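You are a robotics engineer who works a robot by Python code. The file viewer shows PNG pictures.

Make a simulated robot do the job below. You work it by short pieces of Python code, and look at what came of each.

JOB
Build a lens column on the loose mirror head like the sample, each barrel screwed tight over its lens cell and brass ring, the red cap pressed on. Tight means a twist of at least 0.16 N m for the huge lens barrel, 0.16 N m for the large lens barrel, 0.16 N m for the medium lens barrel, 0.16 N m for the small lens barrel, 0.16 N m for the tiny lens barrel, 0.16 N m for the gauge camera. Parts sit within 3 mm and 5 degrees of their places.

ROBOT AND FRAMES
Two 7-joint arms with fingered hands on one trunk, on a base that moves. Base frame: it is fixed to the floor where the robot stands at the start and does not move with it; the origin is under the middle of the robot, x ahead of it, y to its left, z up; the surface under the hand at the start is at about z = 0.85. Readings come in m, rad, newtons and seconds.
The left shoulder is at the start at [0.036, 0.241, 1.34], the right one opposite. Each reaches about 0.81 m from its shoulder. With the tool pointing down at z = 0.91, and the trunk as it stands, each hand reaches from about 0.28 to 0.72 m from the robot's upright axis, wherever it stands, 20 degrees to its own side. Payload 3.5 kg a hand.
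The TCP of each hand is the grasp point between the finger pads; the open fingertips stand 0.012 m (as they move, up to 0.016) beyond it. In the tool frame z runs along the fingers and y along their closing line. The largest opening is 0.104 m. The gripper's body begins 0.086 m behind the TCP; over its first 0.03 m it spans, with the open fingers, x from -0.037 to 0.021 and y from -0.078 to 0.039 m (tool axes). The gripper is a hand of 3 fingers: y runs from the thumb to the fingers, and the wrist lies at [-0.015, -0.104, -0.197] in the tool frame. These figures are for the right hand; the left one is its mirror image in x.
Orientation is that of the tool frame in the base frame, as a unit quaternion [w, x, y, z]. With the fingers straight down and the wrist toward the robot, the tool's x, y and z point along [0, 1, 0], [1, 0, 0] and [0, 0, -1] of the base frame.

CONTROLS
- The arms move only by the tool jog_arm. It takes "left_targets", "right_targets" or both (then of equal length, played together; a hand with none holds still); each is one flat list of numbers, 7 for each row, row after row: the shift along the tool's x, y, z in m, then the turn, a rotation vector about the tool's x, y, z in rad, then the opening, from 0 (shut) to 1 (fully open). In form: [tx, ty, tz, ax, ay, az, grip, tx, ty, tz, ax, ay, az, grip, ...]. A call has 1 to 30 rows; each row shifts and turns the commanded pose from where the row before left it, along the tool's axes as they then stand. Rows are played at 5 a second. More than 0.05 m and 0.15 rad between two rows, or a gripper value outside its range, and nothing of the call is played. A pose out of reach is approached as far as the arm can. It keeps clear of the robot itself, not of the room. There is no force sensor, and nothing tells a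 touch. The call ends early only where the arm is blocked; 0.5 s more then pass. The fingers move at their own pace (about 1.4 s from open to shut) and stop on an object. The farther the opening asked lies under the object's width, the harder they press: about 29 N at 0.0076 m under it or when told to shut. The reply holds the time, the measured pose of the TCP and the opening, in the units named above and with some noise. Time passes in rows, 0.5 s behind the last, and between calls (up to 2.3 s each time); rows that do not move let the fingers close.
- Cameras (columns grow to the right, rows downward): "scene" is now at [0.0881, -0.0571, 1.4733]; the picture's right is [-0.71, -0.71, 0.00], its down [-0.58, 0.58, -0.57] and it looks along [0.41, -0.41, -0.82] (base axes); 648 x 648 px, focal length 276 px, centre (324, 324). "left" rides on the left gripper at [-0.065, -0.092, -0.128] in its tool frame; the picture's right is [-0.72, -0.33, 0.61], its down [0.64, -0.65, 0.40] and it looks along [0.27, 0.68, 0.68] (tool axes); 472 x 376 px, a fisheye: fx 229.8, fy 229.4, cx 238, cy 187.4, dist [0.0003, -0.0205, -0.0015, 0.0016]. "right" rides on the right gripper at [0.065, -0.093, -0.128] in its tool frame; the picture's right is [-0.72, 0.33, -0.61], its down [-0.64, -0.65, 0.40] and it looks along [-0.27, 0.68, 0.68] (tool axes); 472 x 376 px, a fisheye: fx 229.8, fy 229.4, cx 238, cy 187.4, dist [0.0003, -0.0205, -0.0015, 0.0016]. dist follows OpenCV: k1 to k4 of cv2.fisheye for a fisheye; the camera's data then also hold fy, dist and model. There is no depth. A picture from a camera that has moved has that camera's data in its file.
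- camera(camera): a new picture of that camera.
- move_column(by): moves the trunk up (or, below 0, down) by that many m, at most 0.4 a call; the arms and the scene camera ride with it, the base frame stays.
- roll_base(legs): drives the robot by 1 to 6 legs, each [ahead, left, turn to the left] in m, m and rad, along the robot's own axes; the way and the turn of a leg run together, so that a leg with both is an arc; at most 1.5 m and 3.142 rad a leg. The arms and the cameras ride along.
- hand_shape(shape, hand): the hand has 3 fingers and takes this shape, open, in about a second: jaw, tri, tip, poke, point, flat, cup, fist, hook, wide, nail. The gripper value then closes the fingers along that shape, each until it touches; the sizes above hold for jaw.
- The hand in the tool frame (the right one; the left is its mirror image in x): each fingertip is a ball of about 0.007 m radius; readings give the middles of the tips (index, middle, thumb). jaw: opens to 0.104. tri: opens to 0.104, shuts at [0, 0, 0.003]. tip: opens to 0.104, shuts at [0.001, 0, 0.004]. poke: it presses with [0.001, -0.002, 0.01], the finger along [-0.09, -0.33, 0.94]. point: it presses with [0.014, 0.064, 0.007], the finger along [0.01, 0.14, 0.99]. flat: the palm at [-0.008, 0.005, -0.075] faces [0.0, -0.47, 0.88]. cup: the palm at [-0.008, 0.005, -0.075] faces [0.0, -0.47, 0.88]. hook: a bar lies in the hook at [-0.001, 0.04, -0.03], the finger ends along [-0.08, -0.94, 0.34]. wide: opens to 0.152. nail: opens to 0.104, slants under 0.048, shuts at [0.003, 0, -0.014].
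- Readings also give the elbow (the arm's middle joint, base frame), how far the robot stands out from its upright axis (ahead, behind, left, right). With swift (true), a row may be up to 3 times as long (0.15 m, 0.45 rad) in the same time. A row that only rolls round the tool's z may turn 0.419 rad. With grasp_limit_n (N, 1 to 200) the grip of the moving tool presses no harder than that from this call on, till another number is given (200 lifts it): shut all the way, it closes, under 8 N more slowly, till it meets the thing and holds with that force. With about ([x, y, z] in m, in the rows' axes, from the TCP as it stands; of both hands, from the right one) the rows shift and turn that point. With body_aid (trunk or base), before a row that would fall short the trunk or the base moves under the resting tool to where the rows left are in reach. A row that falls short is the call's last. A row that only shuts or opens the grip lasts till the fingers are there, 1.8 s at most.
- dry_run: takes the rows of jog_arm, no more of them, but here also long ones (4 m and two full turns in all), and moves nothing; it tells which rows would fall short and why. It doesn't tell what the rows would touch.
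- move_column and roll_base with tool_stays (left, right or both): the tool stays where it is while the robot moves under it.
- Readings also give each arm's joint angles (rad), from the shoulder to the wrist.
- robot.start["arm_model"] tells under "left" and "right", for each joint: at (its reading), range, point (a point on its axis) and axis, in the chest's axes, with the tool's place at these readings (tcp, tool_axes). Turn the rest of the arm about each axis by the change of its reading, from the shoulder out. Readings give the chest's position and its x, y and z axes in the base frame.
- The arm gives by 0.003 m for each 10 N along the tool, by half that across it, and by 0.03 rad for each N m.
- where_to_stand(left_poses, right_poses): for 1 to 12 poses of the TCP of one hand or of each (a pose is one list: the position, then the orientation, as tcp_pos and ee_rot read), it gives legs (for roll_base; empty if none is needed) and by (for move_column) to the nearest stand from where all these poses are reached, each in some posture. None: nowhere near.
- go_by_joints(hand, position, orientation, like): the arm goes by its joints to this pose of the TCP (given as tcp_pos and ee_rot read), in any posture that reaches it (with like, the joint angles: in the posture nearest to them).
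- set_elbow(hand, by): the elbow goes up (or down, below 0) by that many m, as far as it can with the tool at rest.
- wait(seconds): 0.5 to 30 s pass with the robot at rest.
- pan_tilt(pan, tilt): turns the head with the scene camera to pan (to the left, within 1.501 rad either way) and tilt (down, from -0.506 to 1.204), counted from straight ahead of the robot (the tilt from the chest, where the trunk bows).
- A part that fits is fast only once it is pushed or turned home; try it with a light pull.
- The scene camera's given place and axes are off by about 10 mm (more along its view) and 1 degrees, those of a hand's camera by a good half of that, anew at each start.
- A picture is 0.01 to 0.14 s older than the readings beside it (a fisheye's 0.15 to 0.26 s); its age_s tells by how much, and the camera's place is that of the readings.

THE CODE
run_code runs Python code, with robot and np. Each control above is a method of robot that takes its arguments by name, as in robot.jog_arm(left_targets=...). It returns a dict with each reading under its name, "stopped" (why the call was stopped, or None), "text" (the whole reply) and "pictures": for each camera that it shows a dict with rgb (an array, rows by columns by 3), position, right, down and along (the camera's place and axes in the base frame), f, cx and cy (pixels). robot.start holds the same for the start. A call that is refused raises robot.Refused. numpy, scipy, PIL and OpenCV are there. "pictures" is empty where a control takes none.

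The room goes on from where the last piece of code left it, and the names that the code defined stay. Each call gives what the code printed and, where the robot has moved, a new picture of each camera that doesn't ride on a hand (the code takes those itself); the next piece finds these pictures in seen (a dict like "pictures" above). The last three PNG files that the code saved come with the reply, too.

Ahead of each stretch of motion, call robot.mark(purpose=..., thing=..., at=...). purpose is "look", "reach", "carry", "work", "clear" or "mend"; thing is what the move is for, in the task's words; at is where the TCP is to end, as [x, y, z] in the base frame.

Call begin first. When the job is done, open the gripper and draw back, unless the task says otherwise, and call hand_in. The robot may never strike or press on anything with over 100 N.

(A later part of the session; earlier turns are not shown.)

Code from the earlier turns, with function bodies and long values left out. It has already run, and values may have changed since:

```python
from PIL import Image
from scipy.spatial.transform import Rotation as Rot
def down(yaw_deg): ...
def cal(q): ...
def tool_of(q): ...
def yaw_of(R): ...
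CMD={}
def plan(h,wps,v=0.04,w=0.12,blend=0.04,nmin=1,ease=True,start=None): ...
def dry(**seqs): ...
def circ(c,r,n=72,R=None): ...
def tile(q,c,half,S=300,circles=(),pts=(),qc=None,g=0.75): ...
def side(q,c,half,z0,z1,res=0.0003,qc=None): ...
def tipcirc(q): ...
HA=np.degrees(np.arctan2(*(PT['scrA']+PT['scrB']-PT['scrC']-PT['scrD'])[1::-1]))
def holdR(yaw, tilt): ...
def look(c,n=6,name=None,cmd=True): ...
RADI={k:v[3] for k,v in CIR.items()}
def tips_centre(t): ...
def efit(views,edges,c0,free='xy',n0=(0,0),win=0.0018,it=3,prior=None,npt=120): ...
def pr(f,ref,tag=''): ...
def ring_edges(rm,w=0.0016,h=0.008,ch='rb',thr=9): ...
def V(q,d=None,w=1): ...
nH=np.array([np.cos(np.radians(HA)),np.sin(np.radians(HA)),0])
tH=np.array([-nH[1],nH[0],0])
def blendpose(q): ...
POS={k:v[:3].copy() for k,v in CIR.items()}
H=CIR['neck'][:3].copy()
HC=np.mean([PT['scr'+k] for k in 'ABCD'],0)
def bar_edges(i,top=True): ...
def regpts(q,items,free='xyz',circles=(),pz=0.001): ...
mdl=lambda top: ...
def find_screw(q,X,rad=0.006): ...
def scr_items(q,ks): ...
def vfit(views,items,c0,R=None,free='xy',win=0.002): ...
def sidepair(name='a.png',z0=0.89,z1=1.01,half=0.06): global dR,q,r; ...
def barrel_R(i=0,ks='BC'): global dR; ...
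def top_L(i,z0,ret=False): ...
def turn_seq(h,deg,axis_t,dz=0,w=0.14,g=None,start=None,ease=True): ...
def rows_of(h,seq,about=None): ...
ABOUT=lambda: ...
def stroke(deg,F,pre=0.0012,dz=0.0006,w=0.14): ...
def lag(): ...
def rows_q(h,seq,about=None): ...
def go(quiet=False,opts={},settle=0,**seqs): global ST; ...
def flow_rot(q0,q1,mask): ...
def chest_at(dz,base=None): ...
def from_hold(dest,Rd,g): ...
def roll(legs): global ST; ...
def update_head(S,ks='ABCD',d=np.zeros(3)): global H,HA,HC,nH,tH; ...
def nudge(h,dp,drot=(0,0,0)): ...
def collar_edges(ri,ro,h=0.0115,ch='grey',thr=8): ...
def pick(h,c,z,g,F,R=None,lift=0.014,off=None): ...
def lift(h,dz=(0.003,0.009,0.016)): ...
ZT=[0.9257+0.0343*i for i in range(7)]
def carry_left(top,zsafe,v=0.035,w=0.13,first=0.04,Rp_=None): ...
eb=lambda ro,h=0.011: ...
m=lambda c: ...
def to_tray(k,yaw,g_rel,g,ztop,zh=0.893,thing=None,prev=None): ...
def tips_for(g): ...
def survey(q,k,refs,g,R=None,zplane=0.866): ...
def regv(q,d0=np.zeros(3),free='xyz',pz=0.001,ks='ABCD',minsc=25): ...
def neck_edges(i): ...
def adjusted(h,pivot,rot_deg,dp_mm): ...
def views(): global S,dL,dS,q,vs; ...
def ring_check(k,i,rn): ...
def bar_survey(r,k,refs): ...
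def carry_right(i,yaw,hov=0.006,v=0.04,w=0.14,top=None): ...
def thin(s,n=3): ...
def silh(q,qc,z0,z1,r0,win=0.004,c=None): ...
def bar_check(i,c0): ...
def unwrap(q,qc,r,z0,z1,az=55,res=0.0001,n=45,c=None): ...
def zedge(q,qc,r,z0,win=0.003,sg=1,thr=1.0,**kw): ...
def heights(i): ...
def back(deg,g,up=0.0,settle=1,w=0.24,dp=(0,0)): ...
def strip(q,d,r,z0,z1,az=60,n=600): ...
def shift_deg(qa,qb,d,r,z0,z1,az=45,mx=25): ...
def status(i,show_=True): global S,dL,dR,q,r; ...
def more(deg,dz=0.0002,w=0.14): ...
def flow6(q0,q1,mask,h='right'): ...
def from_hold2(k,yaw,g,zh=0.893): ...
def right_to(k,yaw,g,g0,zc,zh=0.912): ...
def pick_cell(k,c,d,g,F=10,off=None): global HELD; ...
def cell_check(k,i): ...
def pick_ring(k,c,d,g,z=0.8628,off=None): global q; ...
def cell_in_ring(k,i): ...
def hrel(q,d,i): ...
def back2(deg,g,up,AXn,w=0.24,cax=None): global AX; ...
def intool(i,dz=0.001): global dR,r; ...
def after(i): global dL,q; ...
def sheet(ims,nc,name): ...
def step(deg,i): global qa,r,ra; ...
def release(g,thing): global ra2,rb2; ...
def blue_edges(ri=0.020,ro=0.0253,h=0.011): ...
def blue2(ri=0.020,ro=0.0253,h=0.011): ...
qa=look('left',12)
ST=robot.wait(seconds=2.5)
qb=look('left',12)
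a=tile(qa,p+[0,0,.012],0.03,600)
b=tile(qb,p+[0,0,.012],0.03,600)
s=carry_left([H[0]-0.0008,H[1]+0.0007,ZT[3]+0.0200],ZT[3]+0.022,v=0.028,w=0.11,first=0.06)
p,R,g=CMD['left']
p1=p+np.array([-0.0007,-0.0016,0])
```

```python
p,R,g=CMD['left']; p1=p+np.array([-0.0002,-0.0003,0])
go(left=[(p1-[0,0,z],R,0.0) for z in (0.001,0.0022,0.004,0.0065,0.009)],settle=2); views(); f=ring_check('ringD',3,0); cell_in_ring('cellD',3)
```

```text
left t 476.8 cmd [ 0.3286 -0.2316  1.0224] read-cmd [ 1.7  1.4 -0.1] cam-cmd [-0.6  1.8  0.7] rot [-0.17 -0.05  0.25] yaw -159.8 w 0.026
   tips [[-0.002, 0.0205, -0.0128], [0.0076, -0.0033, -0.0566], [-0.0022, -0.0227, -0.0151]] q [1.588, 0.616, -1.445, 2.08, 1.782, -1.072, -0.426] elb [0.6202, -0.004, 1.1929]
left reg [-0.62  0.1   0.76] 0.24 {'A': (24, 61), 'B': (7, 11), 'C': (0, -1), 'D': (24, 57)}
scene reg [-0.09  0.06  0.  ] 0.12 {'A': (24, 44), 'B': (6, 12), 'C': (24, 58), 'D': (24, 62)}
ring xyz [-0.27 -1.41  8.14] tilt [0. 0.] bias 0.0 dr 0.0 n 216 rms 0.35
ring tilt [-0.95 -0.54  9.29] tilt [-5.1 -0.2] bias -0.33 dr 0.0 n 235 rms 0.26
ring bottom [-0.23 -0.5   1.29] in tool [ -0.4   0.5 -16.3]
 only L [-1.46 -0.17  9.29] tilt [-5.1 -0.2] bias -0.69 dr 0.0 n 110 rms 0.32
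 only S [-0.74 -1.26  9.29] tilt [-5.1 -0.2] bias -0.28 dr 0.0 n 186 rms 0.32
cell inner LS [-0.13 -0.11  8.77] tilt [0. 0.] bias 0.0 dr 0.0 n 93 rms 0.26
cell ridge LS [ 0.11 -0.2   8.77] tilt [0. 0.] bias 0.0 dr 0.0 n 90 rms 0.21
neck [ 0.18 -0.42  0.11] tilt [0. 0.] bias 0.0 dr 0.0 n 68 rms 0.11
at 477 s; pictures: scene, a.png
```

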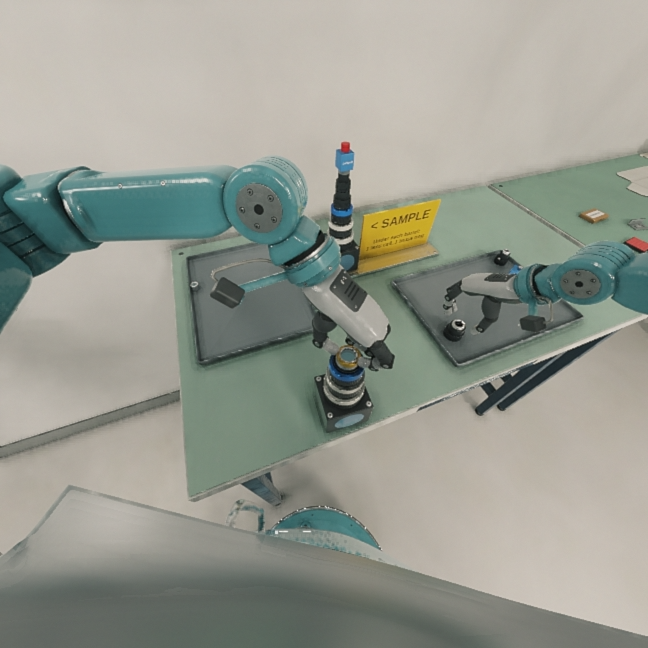

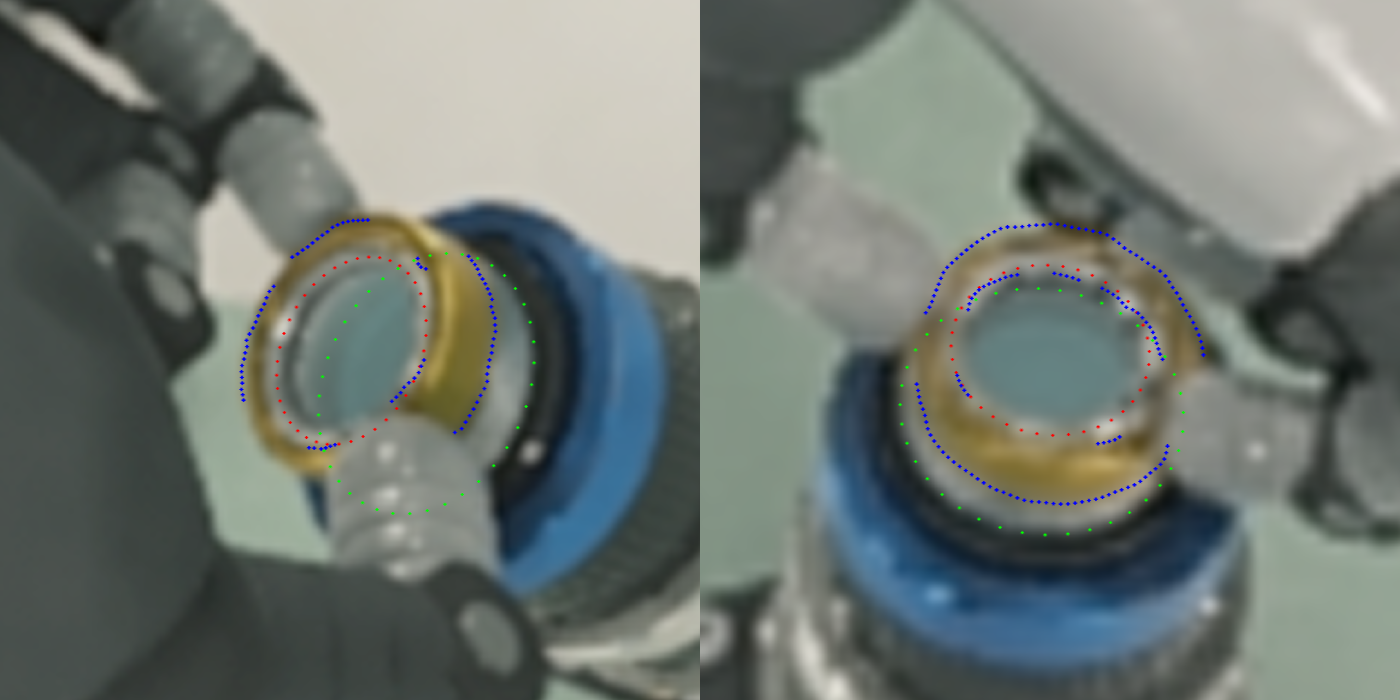

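```python
r=look('right',8)
f=efit([V(r)],bar_edges(3)[:1],POS['barD'],'xy',win=0.003); pr(f,POS['barD'],'barD top')
f2=efit([V(r)],bar_edges(3),f['c'],'xyz',win=0.002); pr(f2,POS['barD'],'with skirt'); cb=f['c'].copy()
Image.fromarray(tile(r,cb-[0,0,.02],0.05,600,circles=[circ(cb,0.00935,40),circ(cb-[0,0,.039],0.01935,40)])).save('b.png')
assert np.abs(cb-POS['barD']).max()<0.005
RH=holdR(-24-90,22); PH=np.array([HC[0],HC[1],0.888])+0.016*nH+0.001*tH
def to_hold_split(g_rel,zclear):
    p,R,_=CMD['left']; w2=(np.array([HC[0],HC[1],zclear-0.04])+0.10*nH,holdR(HA-97,50),1.0)
    a=[(p,R,g_rel)]+plan('left',[([p[0],p[1],zclear],None,None),w2],v=0.025,w=0.11,blend=0.015,start=[p,R,g_rel])
    b=plan('left',[(PH-0.05*RH[:,2],RH,1.0),(PH,RH,1.0)],v=0.025,w=0.11,blend=0.02,start=list(w2)); return a,b
a,b=to_hold_split(0.42,ZT[3]+0.034)
pr_,Rr,_=CMD['right']; pg=cb-Rr@np.array([-0.0024,-0.0005,0]); pg[2]=0.8728
sR=plan('right',[(pg+[0,0,0.028],Rr,0.46),(pg,Rr,0.46)],v=0.011,blend=0.005); sR=[tuple(CMD['right'])]*max(0,len(b)-len(sR))+sR
robot.mark(purpose="clear",thing="small brass ring",at=[float(v) for v in a[-1][0]])
go(left=a,quiet=True)
robot.mark(purpose="reach",thing="mirror head and small lens barrel",at=[float(v) for v in PH])
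ST=robot.hand_shape(shape='jaw',hand='left')
go(left=b,right=sR,settle=2)
q=look('left',8); r=look('right',6); dL=regv(q,minsc=15)
p,R,_=CMD['left']; print('head in tool',np.round(R.T@(HC+dL-p)*1e3,1))
p,R,_=CMD['right']; f=efit([V(r)],bar_edges(3)[:1],p+R@np.array([-0.0024,-0.0005,-0.0216]),'xy',win=0.003); print('barrel in tool',np.round(R.T@(f['c']-p)*1e3,1),f['n'])
sheet([tile(r,CMD['right'][0],0.06,750),side(q,H,0.06,0.95,1.07,0.00016,qc=V(q,dL)[1])],2,'a.png')
```

```text
barD top [ 1.36 -0.8   0.  ] tilt [0. 0.] bias 0.0 dr 0.0 n 114 rms 0.27
with skirt [0.32 0.32 1.64] tilt [0. 0.] bias 0.0 dr 0.0 n 148 rms 0.34
left t 483.9 cmd [ 0.3443 -0.2373  0.888 ] read-cmd [ 1.  -1.5 -1.5] cam-cmd [ 0.9  0.3 -1.7] rot [-0.06 -0.04  0.33] yaw -113.7 w 0.0959
   tips [[-0.0063, 0.0592, 0.0033], [0.0111, 0.0594, 0.0039], [0.0001, -0.0583, 0.0013]] q [1.0, 0.602, -1.41, 1.37, 2.459, -1.042, -0.461] elb [0.5868, 0.0421, 1.0506]
right t 483.9 cmd [ 0.277  -0.5266  0.8728] read-cmd [-1.9  0.1 -1.1] cam-cmd [-1.6  0.1  0.1] rot [-0.17  0.06 -0.58] yaw -10.6 w 0.0479
   tips [[0.0061, 0.0312, 0.0038], [-0.0107, 0.0308, 0.0042], [0.0, -0.0317, 0.0033]] q [1.662, 0.77, -2.028, 1.56, 1.513, -0.45, 0.056] elb [-0.069, -0.4533, 1.1952]
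left reg [1.94 0.36 1.81] 0.61 {'A': (22, 40), 'B': (18, 47), 'C': (0, -2), 'D': (15, 27)}
head in tool [-38.2  -0.8   0.1]
barrel in tool [ -3.1  -0.  -21.6] 90
at 484 s; pictures: scene, b.png, a.png
```

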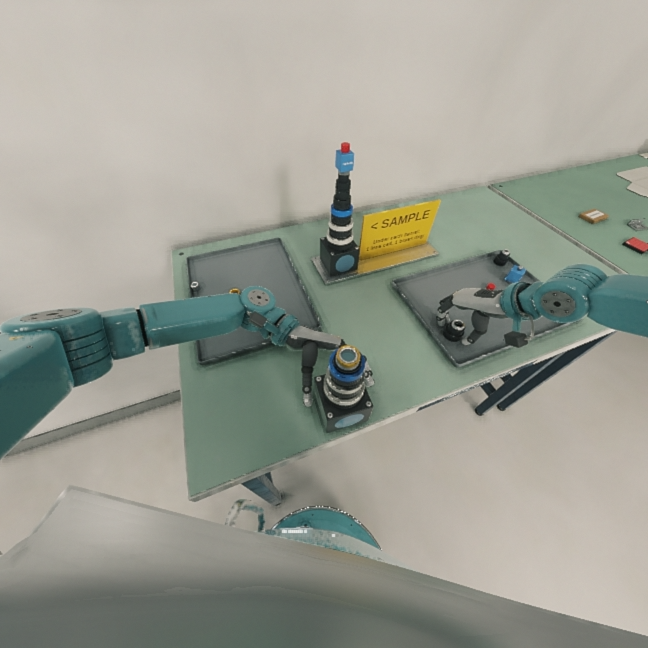

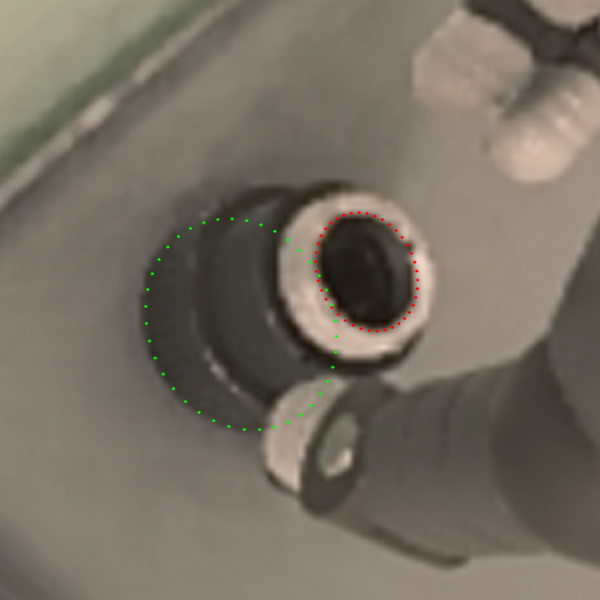

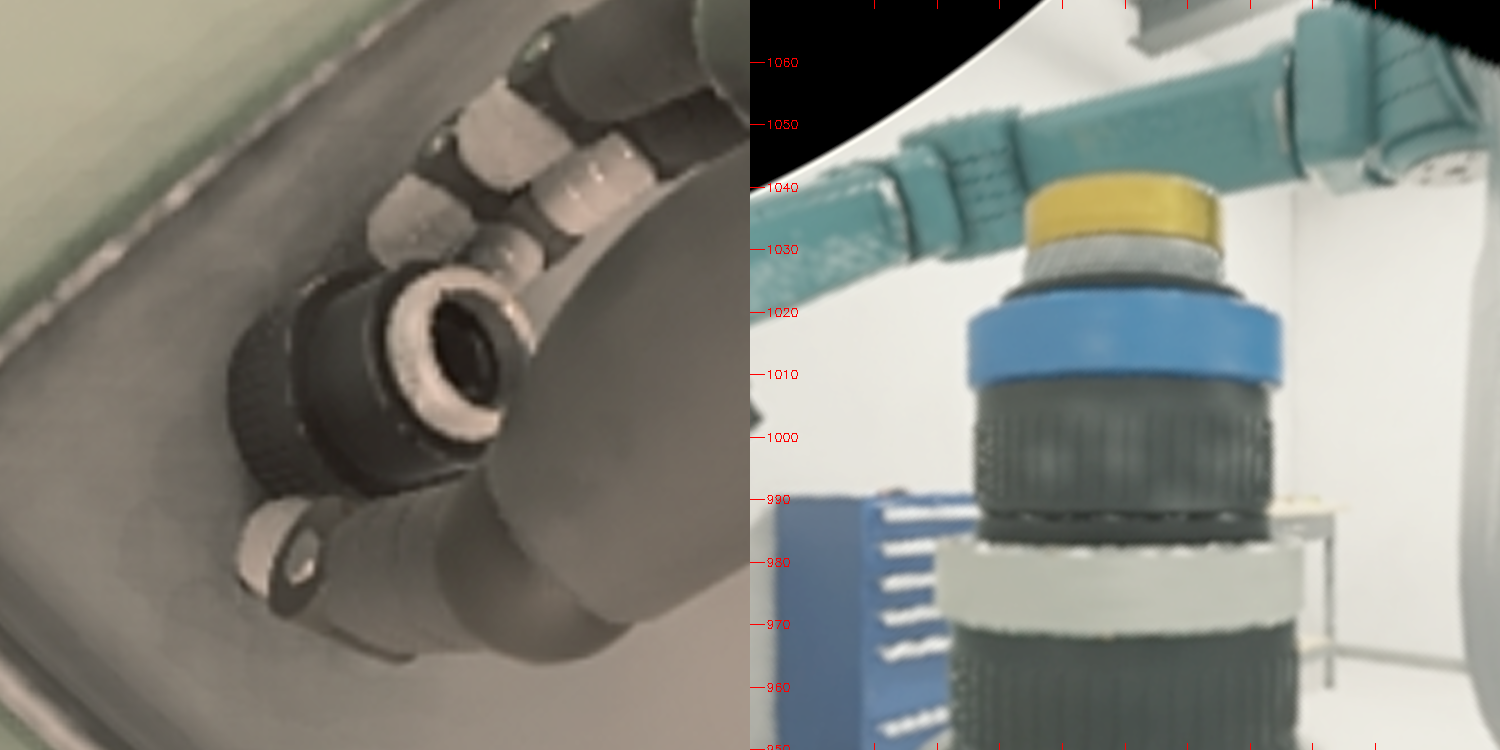

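```python
pl,Rl,_=CMD['left']; pr_,Rr,_=CMD['right']; pl=pl+Rl@np.array([0,-0.0007,0]); pr_=pr_+Rr@np.array([-0.0008,0,0])
go(left=[(pl,Rl,1.0),(pl,Rl,0.0)],right=[(pr_,Rr,0.46),(pr_,Rr,0.0)],opts=dict(grasp_limit_n=25),settle=1)
r=look('right',6); S=look('scene',8); update_head(S,'ACD')
p,R,_=CMD['right']
f=efit([V(r)],bar_edges(3)[:1],p+R@np.array([-0.0027,-0.001,-0.0216]),'xy',win=0.003); HB=R.T@(f['c']-p); print('in tool',np.round(HB*1e3,1),f['n'],f['rms'],tips_centre(r['tips']))
AX=np.array([HB[0]+0.0002,-0.0003])
for yaw,deg in ((185,280),(185,240)):
    s=carry_right(3,yaw); e=s[-1]; lo=(e[0]-[0,0,0.017],e[1],0.0); t=turn_seq('right',-deg,AX,0,w=0.3,start=list(lo),ease=False)
    print(yaw,deg,len(s),end=' '); dry(right=thin(s)+[lo]+t)
```

```text
left t 487.6 cmd [ 0.3446 -0.2366  0.888 ] read-cmd [ 1.1  1.1 -0.4] cam-cmd [ 1.4 -0.  -2. ] rot [-0.08 -0.1   0.3 ] yaw -113.7 w 0.0795
   tips [[-0.0062, 0.0586, 0.003], [0.0108, 0.0457, 0.0043], [0.0002, -0.0447, 0.003]] q [1.0, 0.606, -1.41, 1.374, 2.459, -1.042, -0.459] elb [0.5863, 0.0389, 1.0527]
right t 487.6 cmd [ 0.2769 -0.5274  0.8728] read-cmd [-3.   0.4 -0.5] cam-cmd [-2.  -1.2 -0.4] rot [-0.2   0.13 -0.67] yaw -10.7 w 0.0314
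   tips [[0.0057, 0.0217, 0.0038], [-0.0113, 0.0218, 0.003], [-0.0003, -0.025, 0.0024]] q [1.66, 0.773, -2.028, 1.559, 1.518, -0.45, 0.049] elb [-0.0696, -0.453, 1.1985]
head [ 0.3296 -0.231   0.9215] yaw -26.5 ['A', 'C', 'D'] res 0.2
in tool [ -2.2  -0.6 -21.6] 89 0.34 (array([-0.0029, -0.0009]), np.float64(0.0242))
185 280 29 28 rows: every row is in reach
185 240 29 25 rows: every row is in reach
at 488 s; pictures: scene
```

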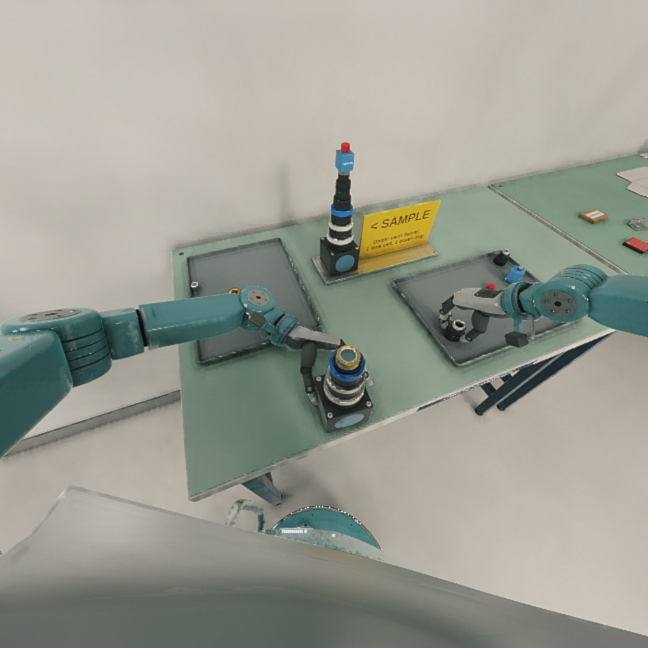

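```python
q=look('left',8); r=look('right',6)
sheet([tile(q,np.array([HC[0],HC[1],0.9]),0.11,750,circles=tipcirc(q)),tile(S,np.array([HC[0],HC[1],0.9]),0.1,750)],2,'a.png')
print(robot.camera(camera='left')['text'][:600])
```

```text
taken
at 488 s; pictures: a.png
```

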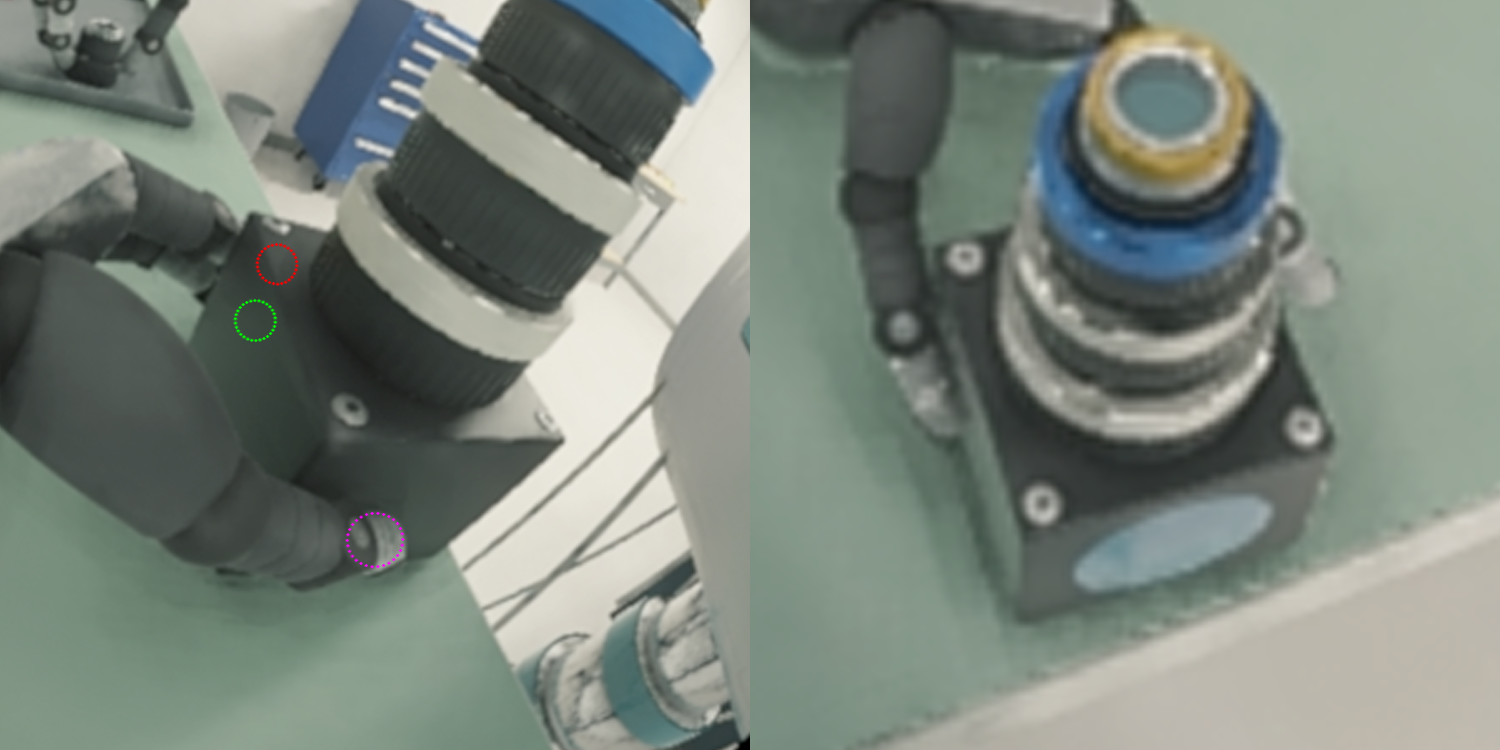

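```python
s=carry_right(3,185); s=[(a+np.array([0.0006,0.0026,0])*min(1,j/10),b,g) for j,(a,b,g) in enumerate(s)]
robot.mark(purpose="carry",thing="small lens barrel",at=[float(H[0]),float(H[1]),1.044])
go(right=s,settle=3,opts=dict(grasp_limit_n=18))
r=look('right',8); q=look('left',8); S=look('scene',6)
dL=regv(q,dL,minsc=15); dR=regv(r,minsc=40); dS=regv(S,free='xy')
p,R,g=CMD['right']
Image.fromarray(side(q,H,0.06,0.98,1.10,0.00016,qc=V(q,dL)[1])).save('b.png')
def bar_check(i,c0):
    rs=0.0306-0.00375*i; e=[(rs,-0.039,-1,70,'up','grey',6)]; VV={'R':V(r,dR),'S':V(S,dS)}
    def tr(vv,ed,fr,tag,c=c0):
        try: f=efit(vv,ed,c,fr,win=.002); pr(f,np.r_[H[:2],ZT[i+1]],tag); return f
        except Exception as ex: print(tag,'failed')
    for k in 'RS': tr([VV[k]],bar_edges(i)[:1],'xy','top '+k)
    for k in 'RS': tr([VV[k]],e,'xy','rim '+k)
    f=tr(list(VV.values()),e,'xyz','rim RS'); ft=tr(list(VV.values()),bar_edges(i)[:1],'xyz','top RS')
    for k in 'RS': tr([VV[k]],[(0.0253,-0.011,-1,70,'down','blue',6)],'xy','blue '+k,np.r_[H[:2],ZT[3]-0.0087])
    zb=c0[2]-0.039; qc=V(q,dL)[1]; print('skirt',silh(q,qc,zb+0.002,zb+0.008,rs,0.004),'ring',silh(q,qc,ZT[i]+0.001,ZT[i]+0.006,rs-0.003,0.002))
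    sheet([tile(v[0],c0-[0,0,.03],0.05,700,circles=[circ(c0-[0,0,.039],rs,40),circ(c0,rs-0.01,40)],qc=v[1]) for v in VV.values()],2,'a.png'); return f
c0=p+R@HB-dR; print('by pose',np.round((c0-np.r_[H[:2],ZT[4]])*1e3,1))
f=bar_check(3,c0)
```

```text
right t 494.6 cmd [ 0.3298 -0.2307  1.0602] read-cmd [ 0.4 -0.3 -0. ] cam-cmd [-0.7 -0.8  0.5] rot [-0.08  0.01 -0.62] yaw -175.6 w 0.0293
   tips [[0.007, 0.0216, 0.003], [-0.0113, 0.0218, 0.003], [-0.0003, -0.025, 0.0024]] q [1.922, -0.192, -1.698, 1.37, 2.155, -2.016, -2.59] elb [0.1867, -0.3333, 1.2836]
left reg [0.5  0.71 1.03] 0.27 {'A': (23, 38), 'B': (18, 54), 'C': (0, 2), 'D': (11, 18)}
right reg [0.49 3.66 1.06] 0.5 {'A': (24, 98), 'B': (24, 97), 'C': (9, 23), 'D': (7, 11)}
scene reg [-1.36  0.92  0.  ] 0.27 {'A': (24, 50), 'B': (5, 9), 'C': (24, 54), 'D': (24, 61)}
by pose [ 0.2 -1.1 17.9]
top R [ 0.18 -0.62 17.88] tilt [0. 0.] bias 0.0 dr 0.0 n 72 rms 0.24
top S [ 1.36 -1.48 17.88] tilt [0. 0.] bias 0.0 dr 0.0 n 108 rms 0.28
rim R [ 0.85 -1.29 17.88] tilt [0. 0.] bias 0.0 dr 0.0 n 29 rms 0.23
rim S [-0.53 -1.58 17.88] tilt [0. 0.] bias 0.0 dr 0.0 n 27 rms 0.3
rim RS [ 0.58 -1.32 17.55] tilt [0. 0.] bias 0.0 dr 0.0 n 54 rms 0.24
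top RS [ 0.97 -1.   18.65] tilt [0. 0.] bias 0.0 dr 0.0 n 180 rms 0.3
blue R [ -0.56  -0.48 -43.  ] tilt [0. 0.] bias 0.0 dr 0.0 n 43 rms 0.2
blue S [ -0.17   0.22 -43.  ] tilt [0. 0.] bias 0.0 dr 0.0 n 45 rms 0.2
skirt (np.float64(-1.05), np.float64(20.5), array([-0.28,  0.96])) ring (np.float64(0.23), np.float64(15.68), array([-0.28,  0.96]))
at 495 s; pictures: scene, b.png, a.png
```

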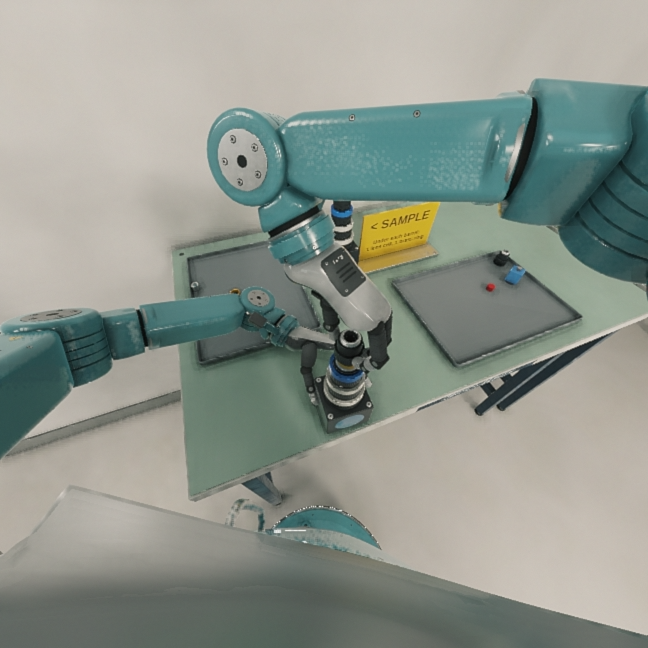

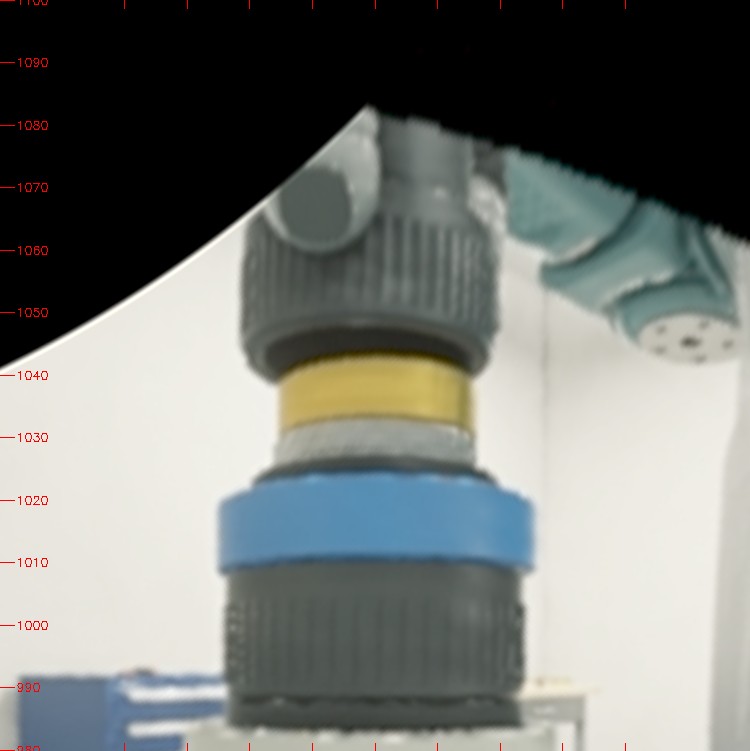

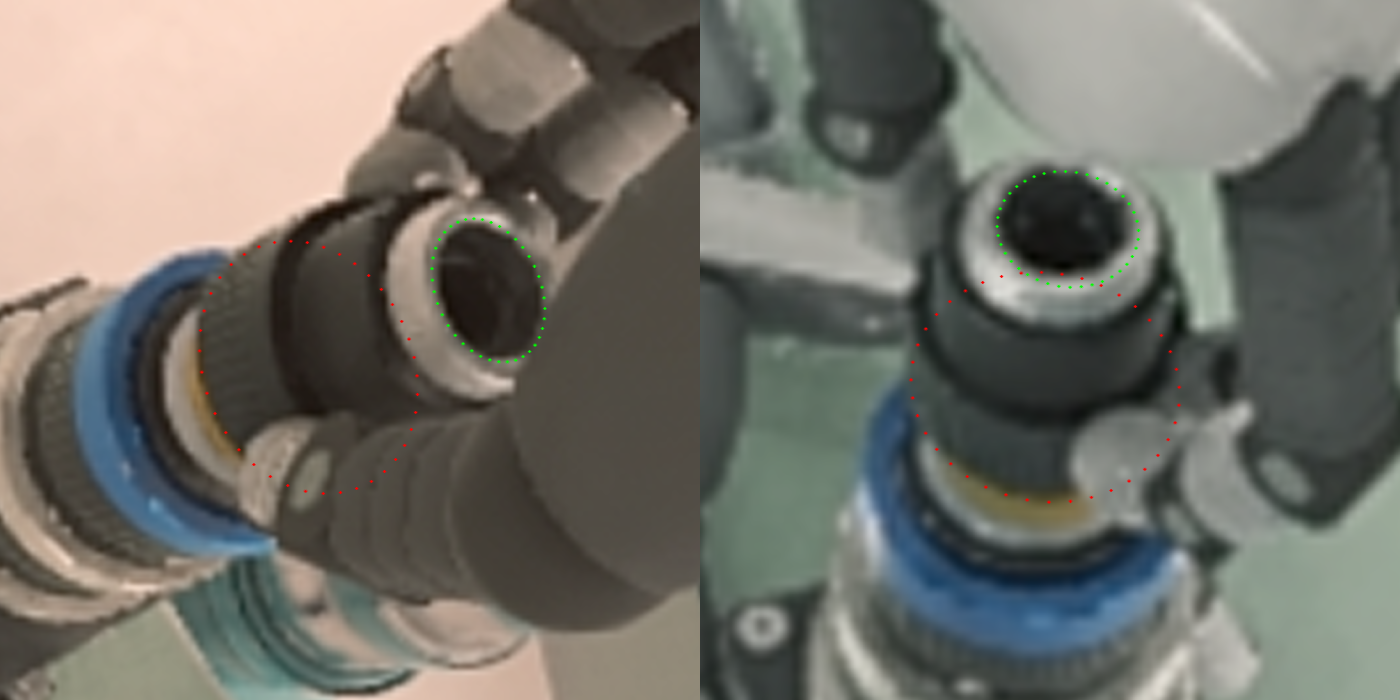

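```python
update_head(S,'ACD')
p,R,g=CMD['right']; p1=p+np.array([-0.0006,0.00115,0])
go(right=[(p1-[0,0,z],R,0.0) for z in (0.0015,0.0035,0.006,0.009,0.012,0.014,0.0152)],settle=2)
def hrel(q,d,i):
    qc=V(q,d)[1]; ro=0.0239-0.00375*i
    a=zedge(q,qc,ro+0.0067,ZT[i+1]-0.039+0.0015,0.003,-1,az=40); b=zedge(q,qc,0.029,ZT[2]-0.0192,0.003,1)
    print('skirt foot %.2f'%((a[0]+0.039-ZT[i+1])*1e3),a[1:],'collar2 foot %.2f'%((b[0]-ZT[2]+0.0192)*1e3),b[1:],'diff %.2f'%((a[0]+0.039-ZT[i+1]-b[0]+ZT[2]-0.0192)*1e3))
qref=look('left',8); status(3); t=intool(3,0.003); print(ST['left_fingertips'])
```

```text
head [ 0.3284 -0.23    0.9215] yaw -25.7 ['A', 'C', 'D'] res 0.2
right t 496.5 cmd [ 0.3292 -0.2296  1.045 ] read-cmd [ 0.6 -0.1 -0.2] cam-cmd [ 0.1 -0.9 -1. ] rot [-0.07  0.   -0.6 ] yaw -175.6 w 0.0307
   tips [[0.005, 0.0214, 0.0034], [-0.011, 0.0202, 0.0046], [-0.0003, -0.025, 0.0024]] q [1.89, -0.192, -1.716, 1.382, 2.131, -1.995, -2.583] elb [0.1862, -0.3347, 1.2738]
left reg [ 0.74 -1.29  0.6 ] 0.19 {'A': (24, 33), 'B': (16, 42), 'C': (0, 2), 'D': (11, 11)}
skirt foot 2.40 (39, np.float64(0.14)) collar2 foot -0.96 (45, np.float64(0.11)) diff 3.35
left cam turn (array([ 0.001, -0.   , -0.   ]), 47, 47) (array([0.001, 0.001, 0.   ]), 36, 36)
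right reg [1.77 2.52 1.08] 0.31 {'A': (24, 86), 'B': (24, 102), 'C': (9, 18), 'D': (0, 7)}
in tool [ -2.1  -1.3 -21.9] 67 0.29 cmd axis-H [0.9 2.5]
[[-0.006, 0.0577, 0.0036], [0.0109, 0.0449, 0.0047], [-0.0004, -0.0441, 0.0023]]
at 497 s; pictures: scene, a.png
```

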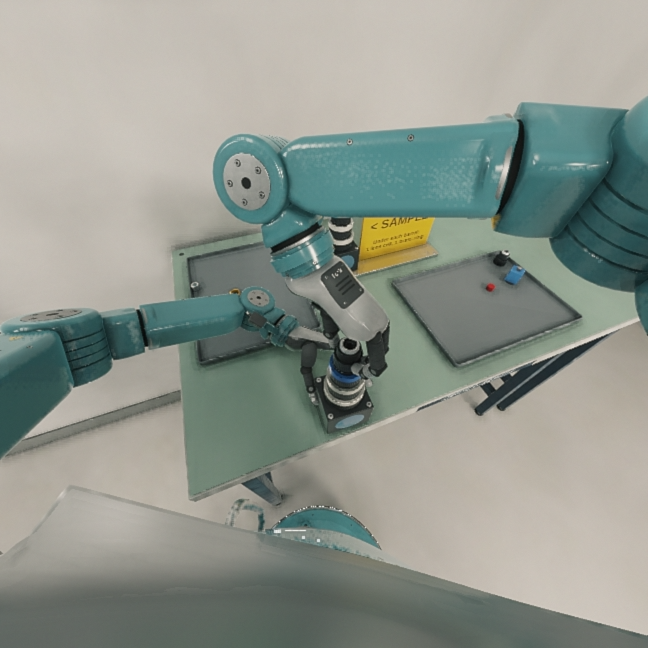

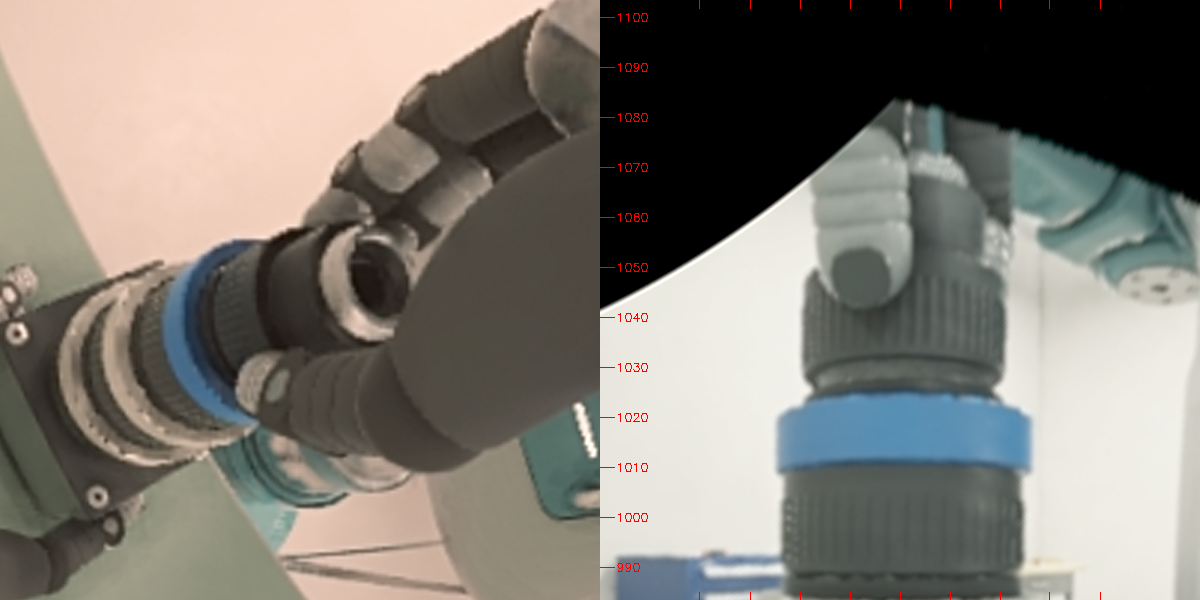

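```python
AX=np.array([-0.0022,-0.0003])
robot.mark(purpose="work",thing="small lens barrel",at=[float(v) for v in CMD['right'][0]])
for n in (1,2,3):
    stroke(280,18,pre=0.0008 if n==1 else 0.0004,dz=0.0008)
    if not after(3): print('resistance?'); break
    back2(280,0.5,0.0004,[-0.0021,-0.0004]); t=intool(3,0.003-0.0008*n)
    if np.abs(t[:2]-[-0.0022,-0.0013]).max()>0.0015: print('off centre'); break
Image.fromarray(side(q,H,0.06,0.98,1.10,0.00016,qc=V(q,dL)[1])).save('b.png')
```

```text
right t 505.5 cmd [ 0.3315 -0.2278  1.0434] read-cmd [-0.5 -0.8 -0. ] cam-cmd [-0.5 -1.5  0.8] rot [-0.14 -0.32 -0.45] yaw -95.5 w 0.0295
   tips [[0.0061, 0.0215, 0.0037], [-0.0111, 0.0218, 0.0032], [0.0012, -0.0248, 0.0023]] q [2.087, -0.136, -1.747, 1.946, 1.6, -1.813, 2.721] elb [0.167, -0.3342, 1.3255]
left reg [ 2.16 -0.11  1.65] 0.57 {'A': (24, 32), 'B': (19, 52), 'C': (0, 1), 'D': (14, 18)}
skirt foot -0.06 (33, np.float64(0.17)) collar2 foot -1.76 (45, np.float64(0.12)) diff 1.70
left turn (array([-0.081, -0.006, -0.149]), 34, 47)
barrel in hand [ -3.1  -0.5 -21.6] 88 0.27
right reg [0.18 2.95 1.08] 0.24 {'A': (24, 90), 'B': (24, 95), 'C': (8, 22), 'D': (10, 10)}
in tool [ -3.    0.3 -22.3] 61 0.21 cmd axis-H [0.9 2.7]
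off centre
at 512 s; pictures: scene, b.png
```

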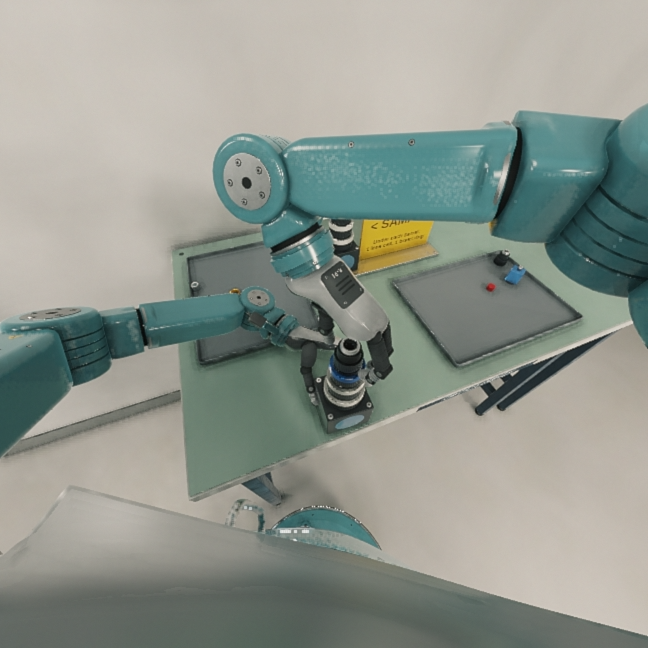

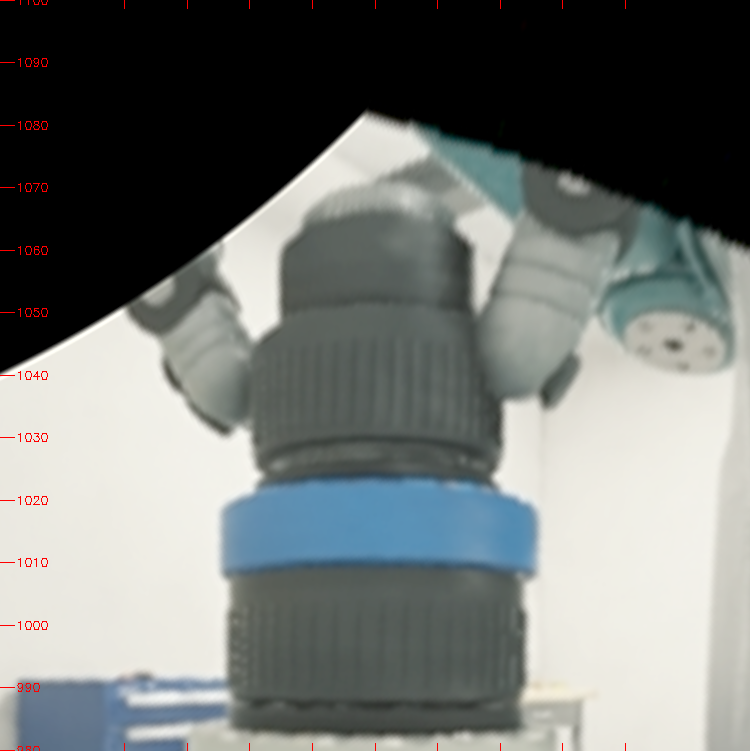

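```python
TGT=np.array([-0.0022,-0.0011])
def stroke2(deg,F,t,pre=0.0004,dz=0.0008,w=0.14):
    p,R,g=CMD['right']; e=np.clip(t[:2]-TGT,-0.003,0.003); s=[]
    if np.abs(e).max()>0.0005: p=p+R@np.r_[e,0]; s=[(p,R,g)]
    s+=[(p,R,0.0),(p+[0,0,-pre],R,0.0)]; s+=turn_seq('right',-deg,AX,-dz,w=w,start=list(s[-1]))
    return go(right=s,opts=dict(grasp_limit_n=F),settle=1)
S=look('scene',8); update_head(S,'ACD'); qref=look('left',8)
for n in (2,3):
    stroke2(280,18,t)
    if not after(3): print('resistance?'); break
    back2(280,0.5,0.0004,[-0.0021,-0.0004]); S=look('scene',8); update_head(S,'ACD'); t=intool(3,0.003-0.0008*n); qref=look('left',8)
    if np.abs(t[:2]-TGT).max()>0.003: print('off centre'); break
print(ST['left_fingertips'])
Image.fromarray(side(q,H,0.06,0.98,1.10,0.00016,qc=V(q,dL)[1])).save('b.png')
```

```text
head [ 0.3281 -0.2298  0.9215] yaw -25.9 ['A', 'C', 'D'] res 0.18
right t 521.4 cmd [ 0.33   -0.2272  1.0426] read-cmd [ 1.1 -0.6 -1. ] cam-cmd [ 0.5 -1.2 -0.5] rot [-0.43 -0.52 -0.74] yaw -95.7 w 0.0308
   tips [[0.0073, 0.0211, 0.0037], [-0.011, 0.0215, 0.0038], [0.0008, -0.0254, 0.0026]] q [2.063, -0.134, -1.731, 1.953, 1.585, -1.847, 2.733] elb [0.1682, -0.3379, 1.3172]
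left reg [ 1.64 -0.4   1.52] 0.41 {'A': (24, 30), 'B': (18, 55), 'C': (0, 0), 'D': (14, 23)}
skirt foot -0.47 (33, np.float64(0.19)) collar2 foot -1.59 (45, np.float64(0.12)) diff 1.12
left turn (array([-0.075, -0.135, -0.04 ]), 41, 51)
barrel in hand [ -3.2   0.1 -21.6] 82 0.23
head [ 0.3276 -0.2298  0.9215] yaw -26.0 ['A', 'C', 'D'] res 0.15
right reg [1.42 2.61 1.11] 0.27 {'A': (24, 96), 'B': (24, 117), 'C': (8, 22), 'D': (7, 10)}
in tool [ -1.7  -1.6 -22.4] 79 0.35 cmd axis-H [0.3 3.2]
STOPPED None ['right hand out of reach, approached as far as the arm can: row 1 (row 1: joint 1, 5 at its end (1 is at the shoulder); short by 0.002 m and 0.14 rad)']
right t 534.6 cmd [ 0.3305 -0.2278  1.0418] read-cmd [-0.1  0.7 -0.3] cam-cmd [-0.8 -0.3 -0.5] rot [ 8.000e-02 -7.900e-01  8.354e+01] yaw -11.5 w 0.0306
   tips [[0.0072, 0.0228, 0.0037], [-0.0112, 0.0208, 0.004], [-0.0002, -0.0248, 0.0035]] q [2.96, -0.283, -2.494, 2.339, 2.855, 0.265, 0.257] elb [0.0981, -0.1793, 1.4841]
left reg [ 1.28 -0.75  0.99] 0.09 {'A': (24, 30), 'B': (18, 47), 'C': (0, 1), 'D': (12, 12)}
skirt foot -0.46 (22, np.float64(0.15)) collar2 foot -1.36 (45, np.float64(0.15)) diff 0.90
left turn (array([ 0.11 ,  0.125, -0.036]), 42, 54)
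barrel in hand [ -2.   -0.2 -21.6] 91 0.36
STOPPED None ['right hand out of reach, approached as far as the arm can: row 20 (row 20: joint 6, 7 at its end (1 is at the shoulder); short by 0.001 m and 0.052 rad)']
head [ 0.3278 -0.2298  0.9215] yaw -25.9 ['A', 'C', 'D'] res 0.15
right reg [0. 0. 0.] 0.0 {'A': (6, 12), 'B': (0, 2), 'C': (9, 5), 'D': (11, 10)}
in tool [ -3.3  -0.2 -21.3] 91 0.24 cmd axis-H [0.7 2.6]
[[-0.0053, 0.0567, 0.0032], [0.0111, 0.046, 0.0046], [-0.0004, -0.0441, 0.0023]]
at 540 s; pictures: scene, b.png
```

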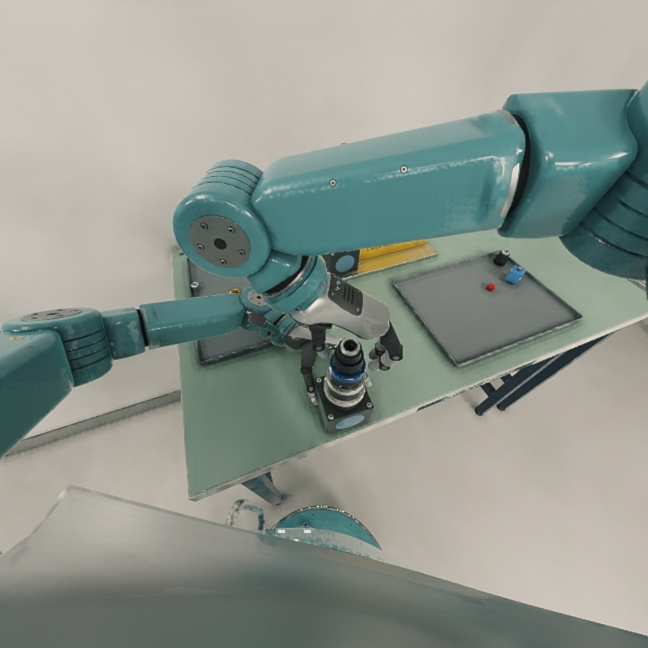

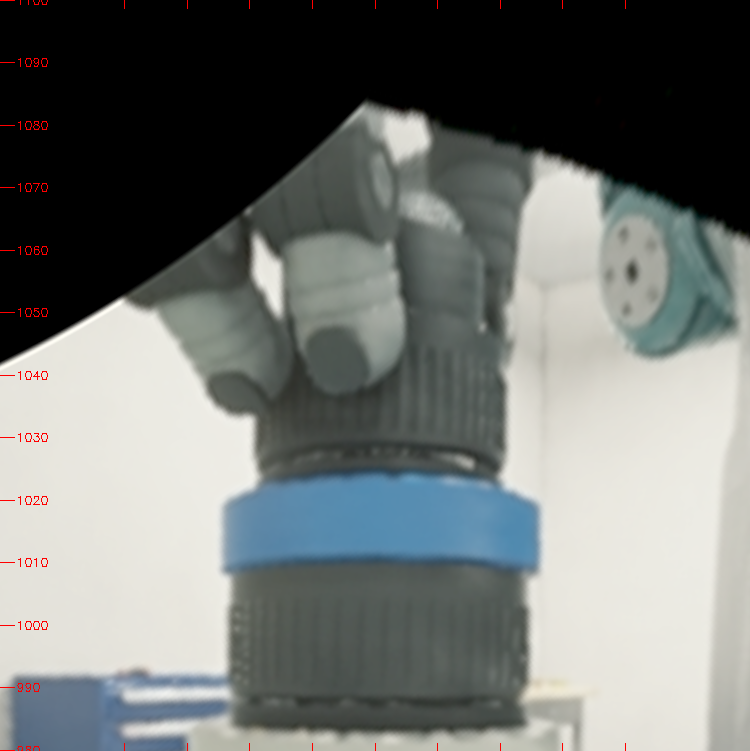

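```python
print(ST['text'])
r=look('right',8,cmd=False); pc,Rc=r['rep']; print(pc,yaw_of(Rc),np.degrees(Rot.from_matrix(Rc@down(yaw_of(Rc)).T).as_rotvec()))
ee=ST['right_ee_rot']; Re=Rot.from_quat([ee[1],ee[2],ee[3],ee[0]]).as_matrix(); print(yaw_of(Re),np.degrees(Rot.from_matrix(Re@down(yaw_of(Re)).T).as_rotvec()))
dR=regv(r,minsc=40)
S=look('scene',8)
sheet([tile(r,np.array([H[0],H[1],1.03]),0.08,750,qc=V(r,dR)[1]),tile(S,np.array([H[0],H[1],1.03]),0.1,750)],2,'a.png')
```

```text
t: 540.1
left_tcp_pos: [0.3453, -0.2357, 0.8869]
left_ee_rot: [-0.12, 0.81, -0.17, -0.548]
left_width: 0.077
left_shape: jaw
left_fingertips: [[-0.0053, 0.0567, 0.0032], [0.0111, 0.046, 0.0046], [-0.0004, -0.0441, 0.0023]]
left_joint angles: [1.002, 0.6, -1.415, 1.365, 2.463, -1.052, -0.459]
left_elbow: [0.5883, 0.0397, 1.0541]
right_tcp_pos: [0.3281, -0.2302, 1.0414]
right_ee_rot: [-0.001, 0.902, -0.432, 0.001]
right_width: 0.0515
right_shape: jaw
right_fingertips: [[0.0053, 0.0323, 0.0044], [-0.0103, 0.0328, 0.0042], [0.0001, -0.0343, 0.003]]
right_joint angles: [1.941, -0.211, -1.719, 1.585, 1.897, -2.009, -3.014]
right_elbow: [0.1887, -0.3284, 1.2868]
right hand out of reach, approached as far as the arm can: row 20 (row 20: joint 6, 7 at its end (1 is at the shoulder); short by 0.001 m and 0.052 rad)
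right joints allow a turn about the tool's z of: [4.014, 0.0]
trunk travel left (down, up): [-0.314, 0.44]
robot x, y, heading: [0.1131, 0.0356, -0.957]
stands out: [0.514, 0.24, 0.458, 0.303]
chest position: [0.1384, 0.0012, 1.2195]
chest axes: [[0.572, -0.812, -0.1162], [0.8175, 0.576, -0.0002], [0.0671, -0.0948, 0.9932]]
head pan, tilt: [0.199, 0.902]
[ 0.32873418 -0.23056944  1.04167924] -141.34739902758707 [ 1.14548020e-01 -2.06053398e-01 -7.96120825e-05]
-141.18277647088794 [ 5.38458158e-02 -1.52830159e-01 -7.18139288e-05]
right reg [0.76 1.77 0.98] 0.26 {'A': (24, 90), 'B': (24, 83), 'C': (0, 1), 'D': (24, 89)}
at 540 s; pictures: a.png
```

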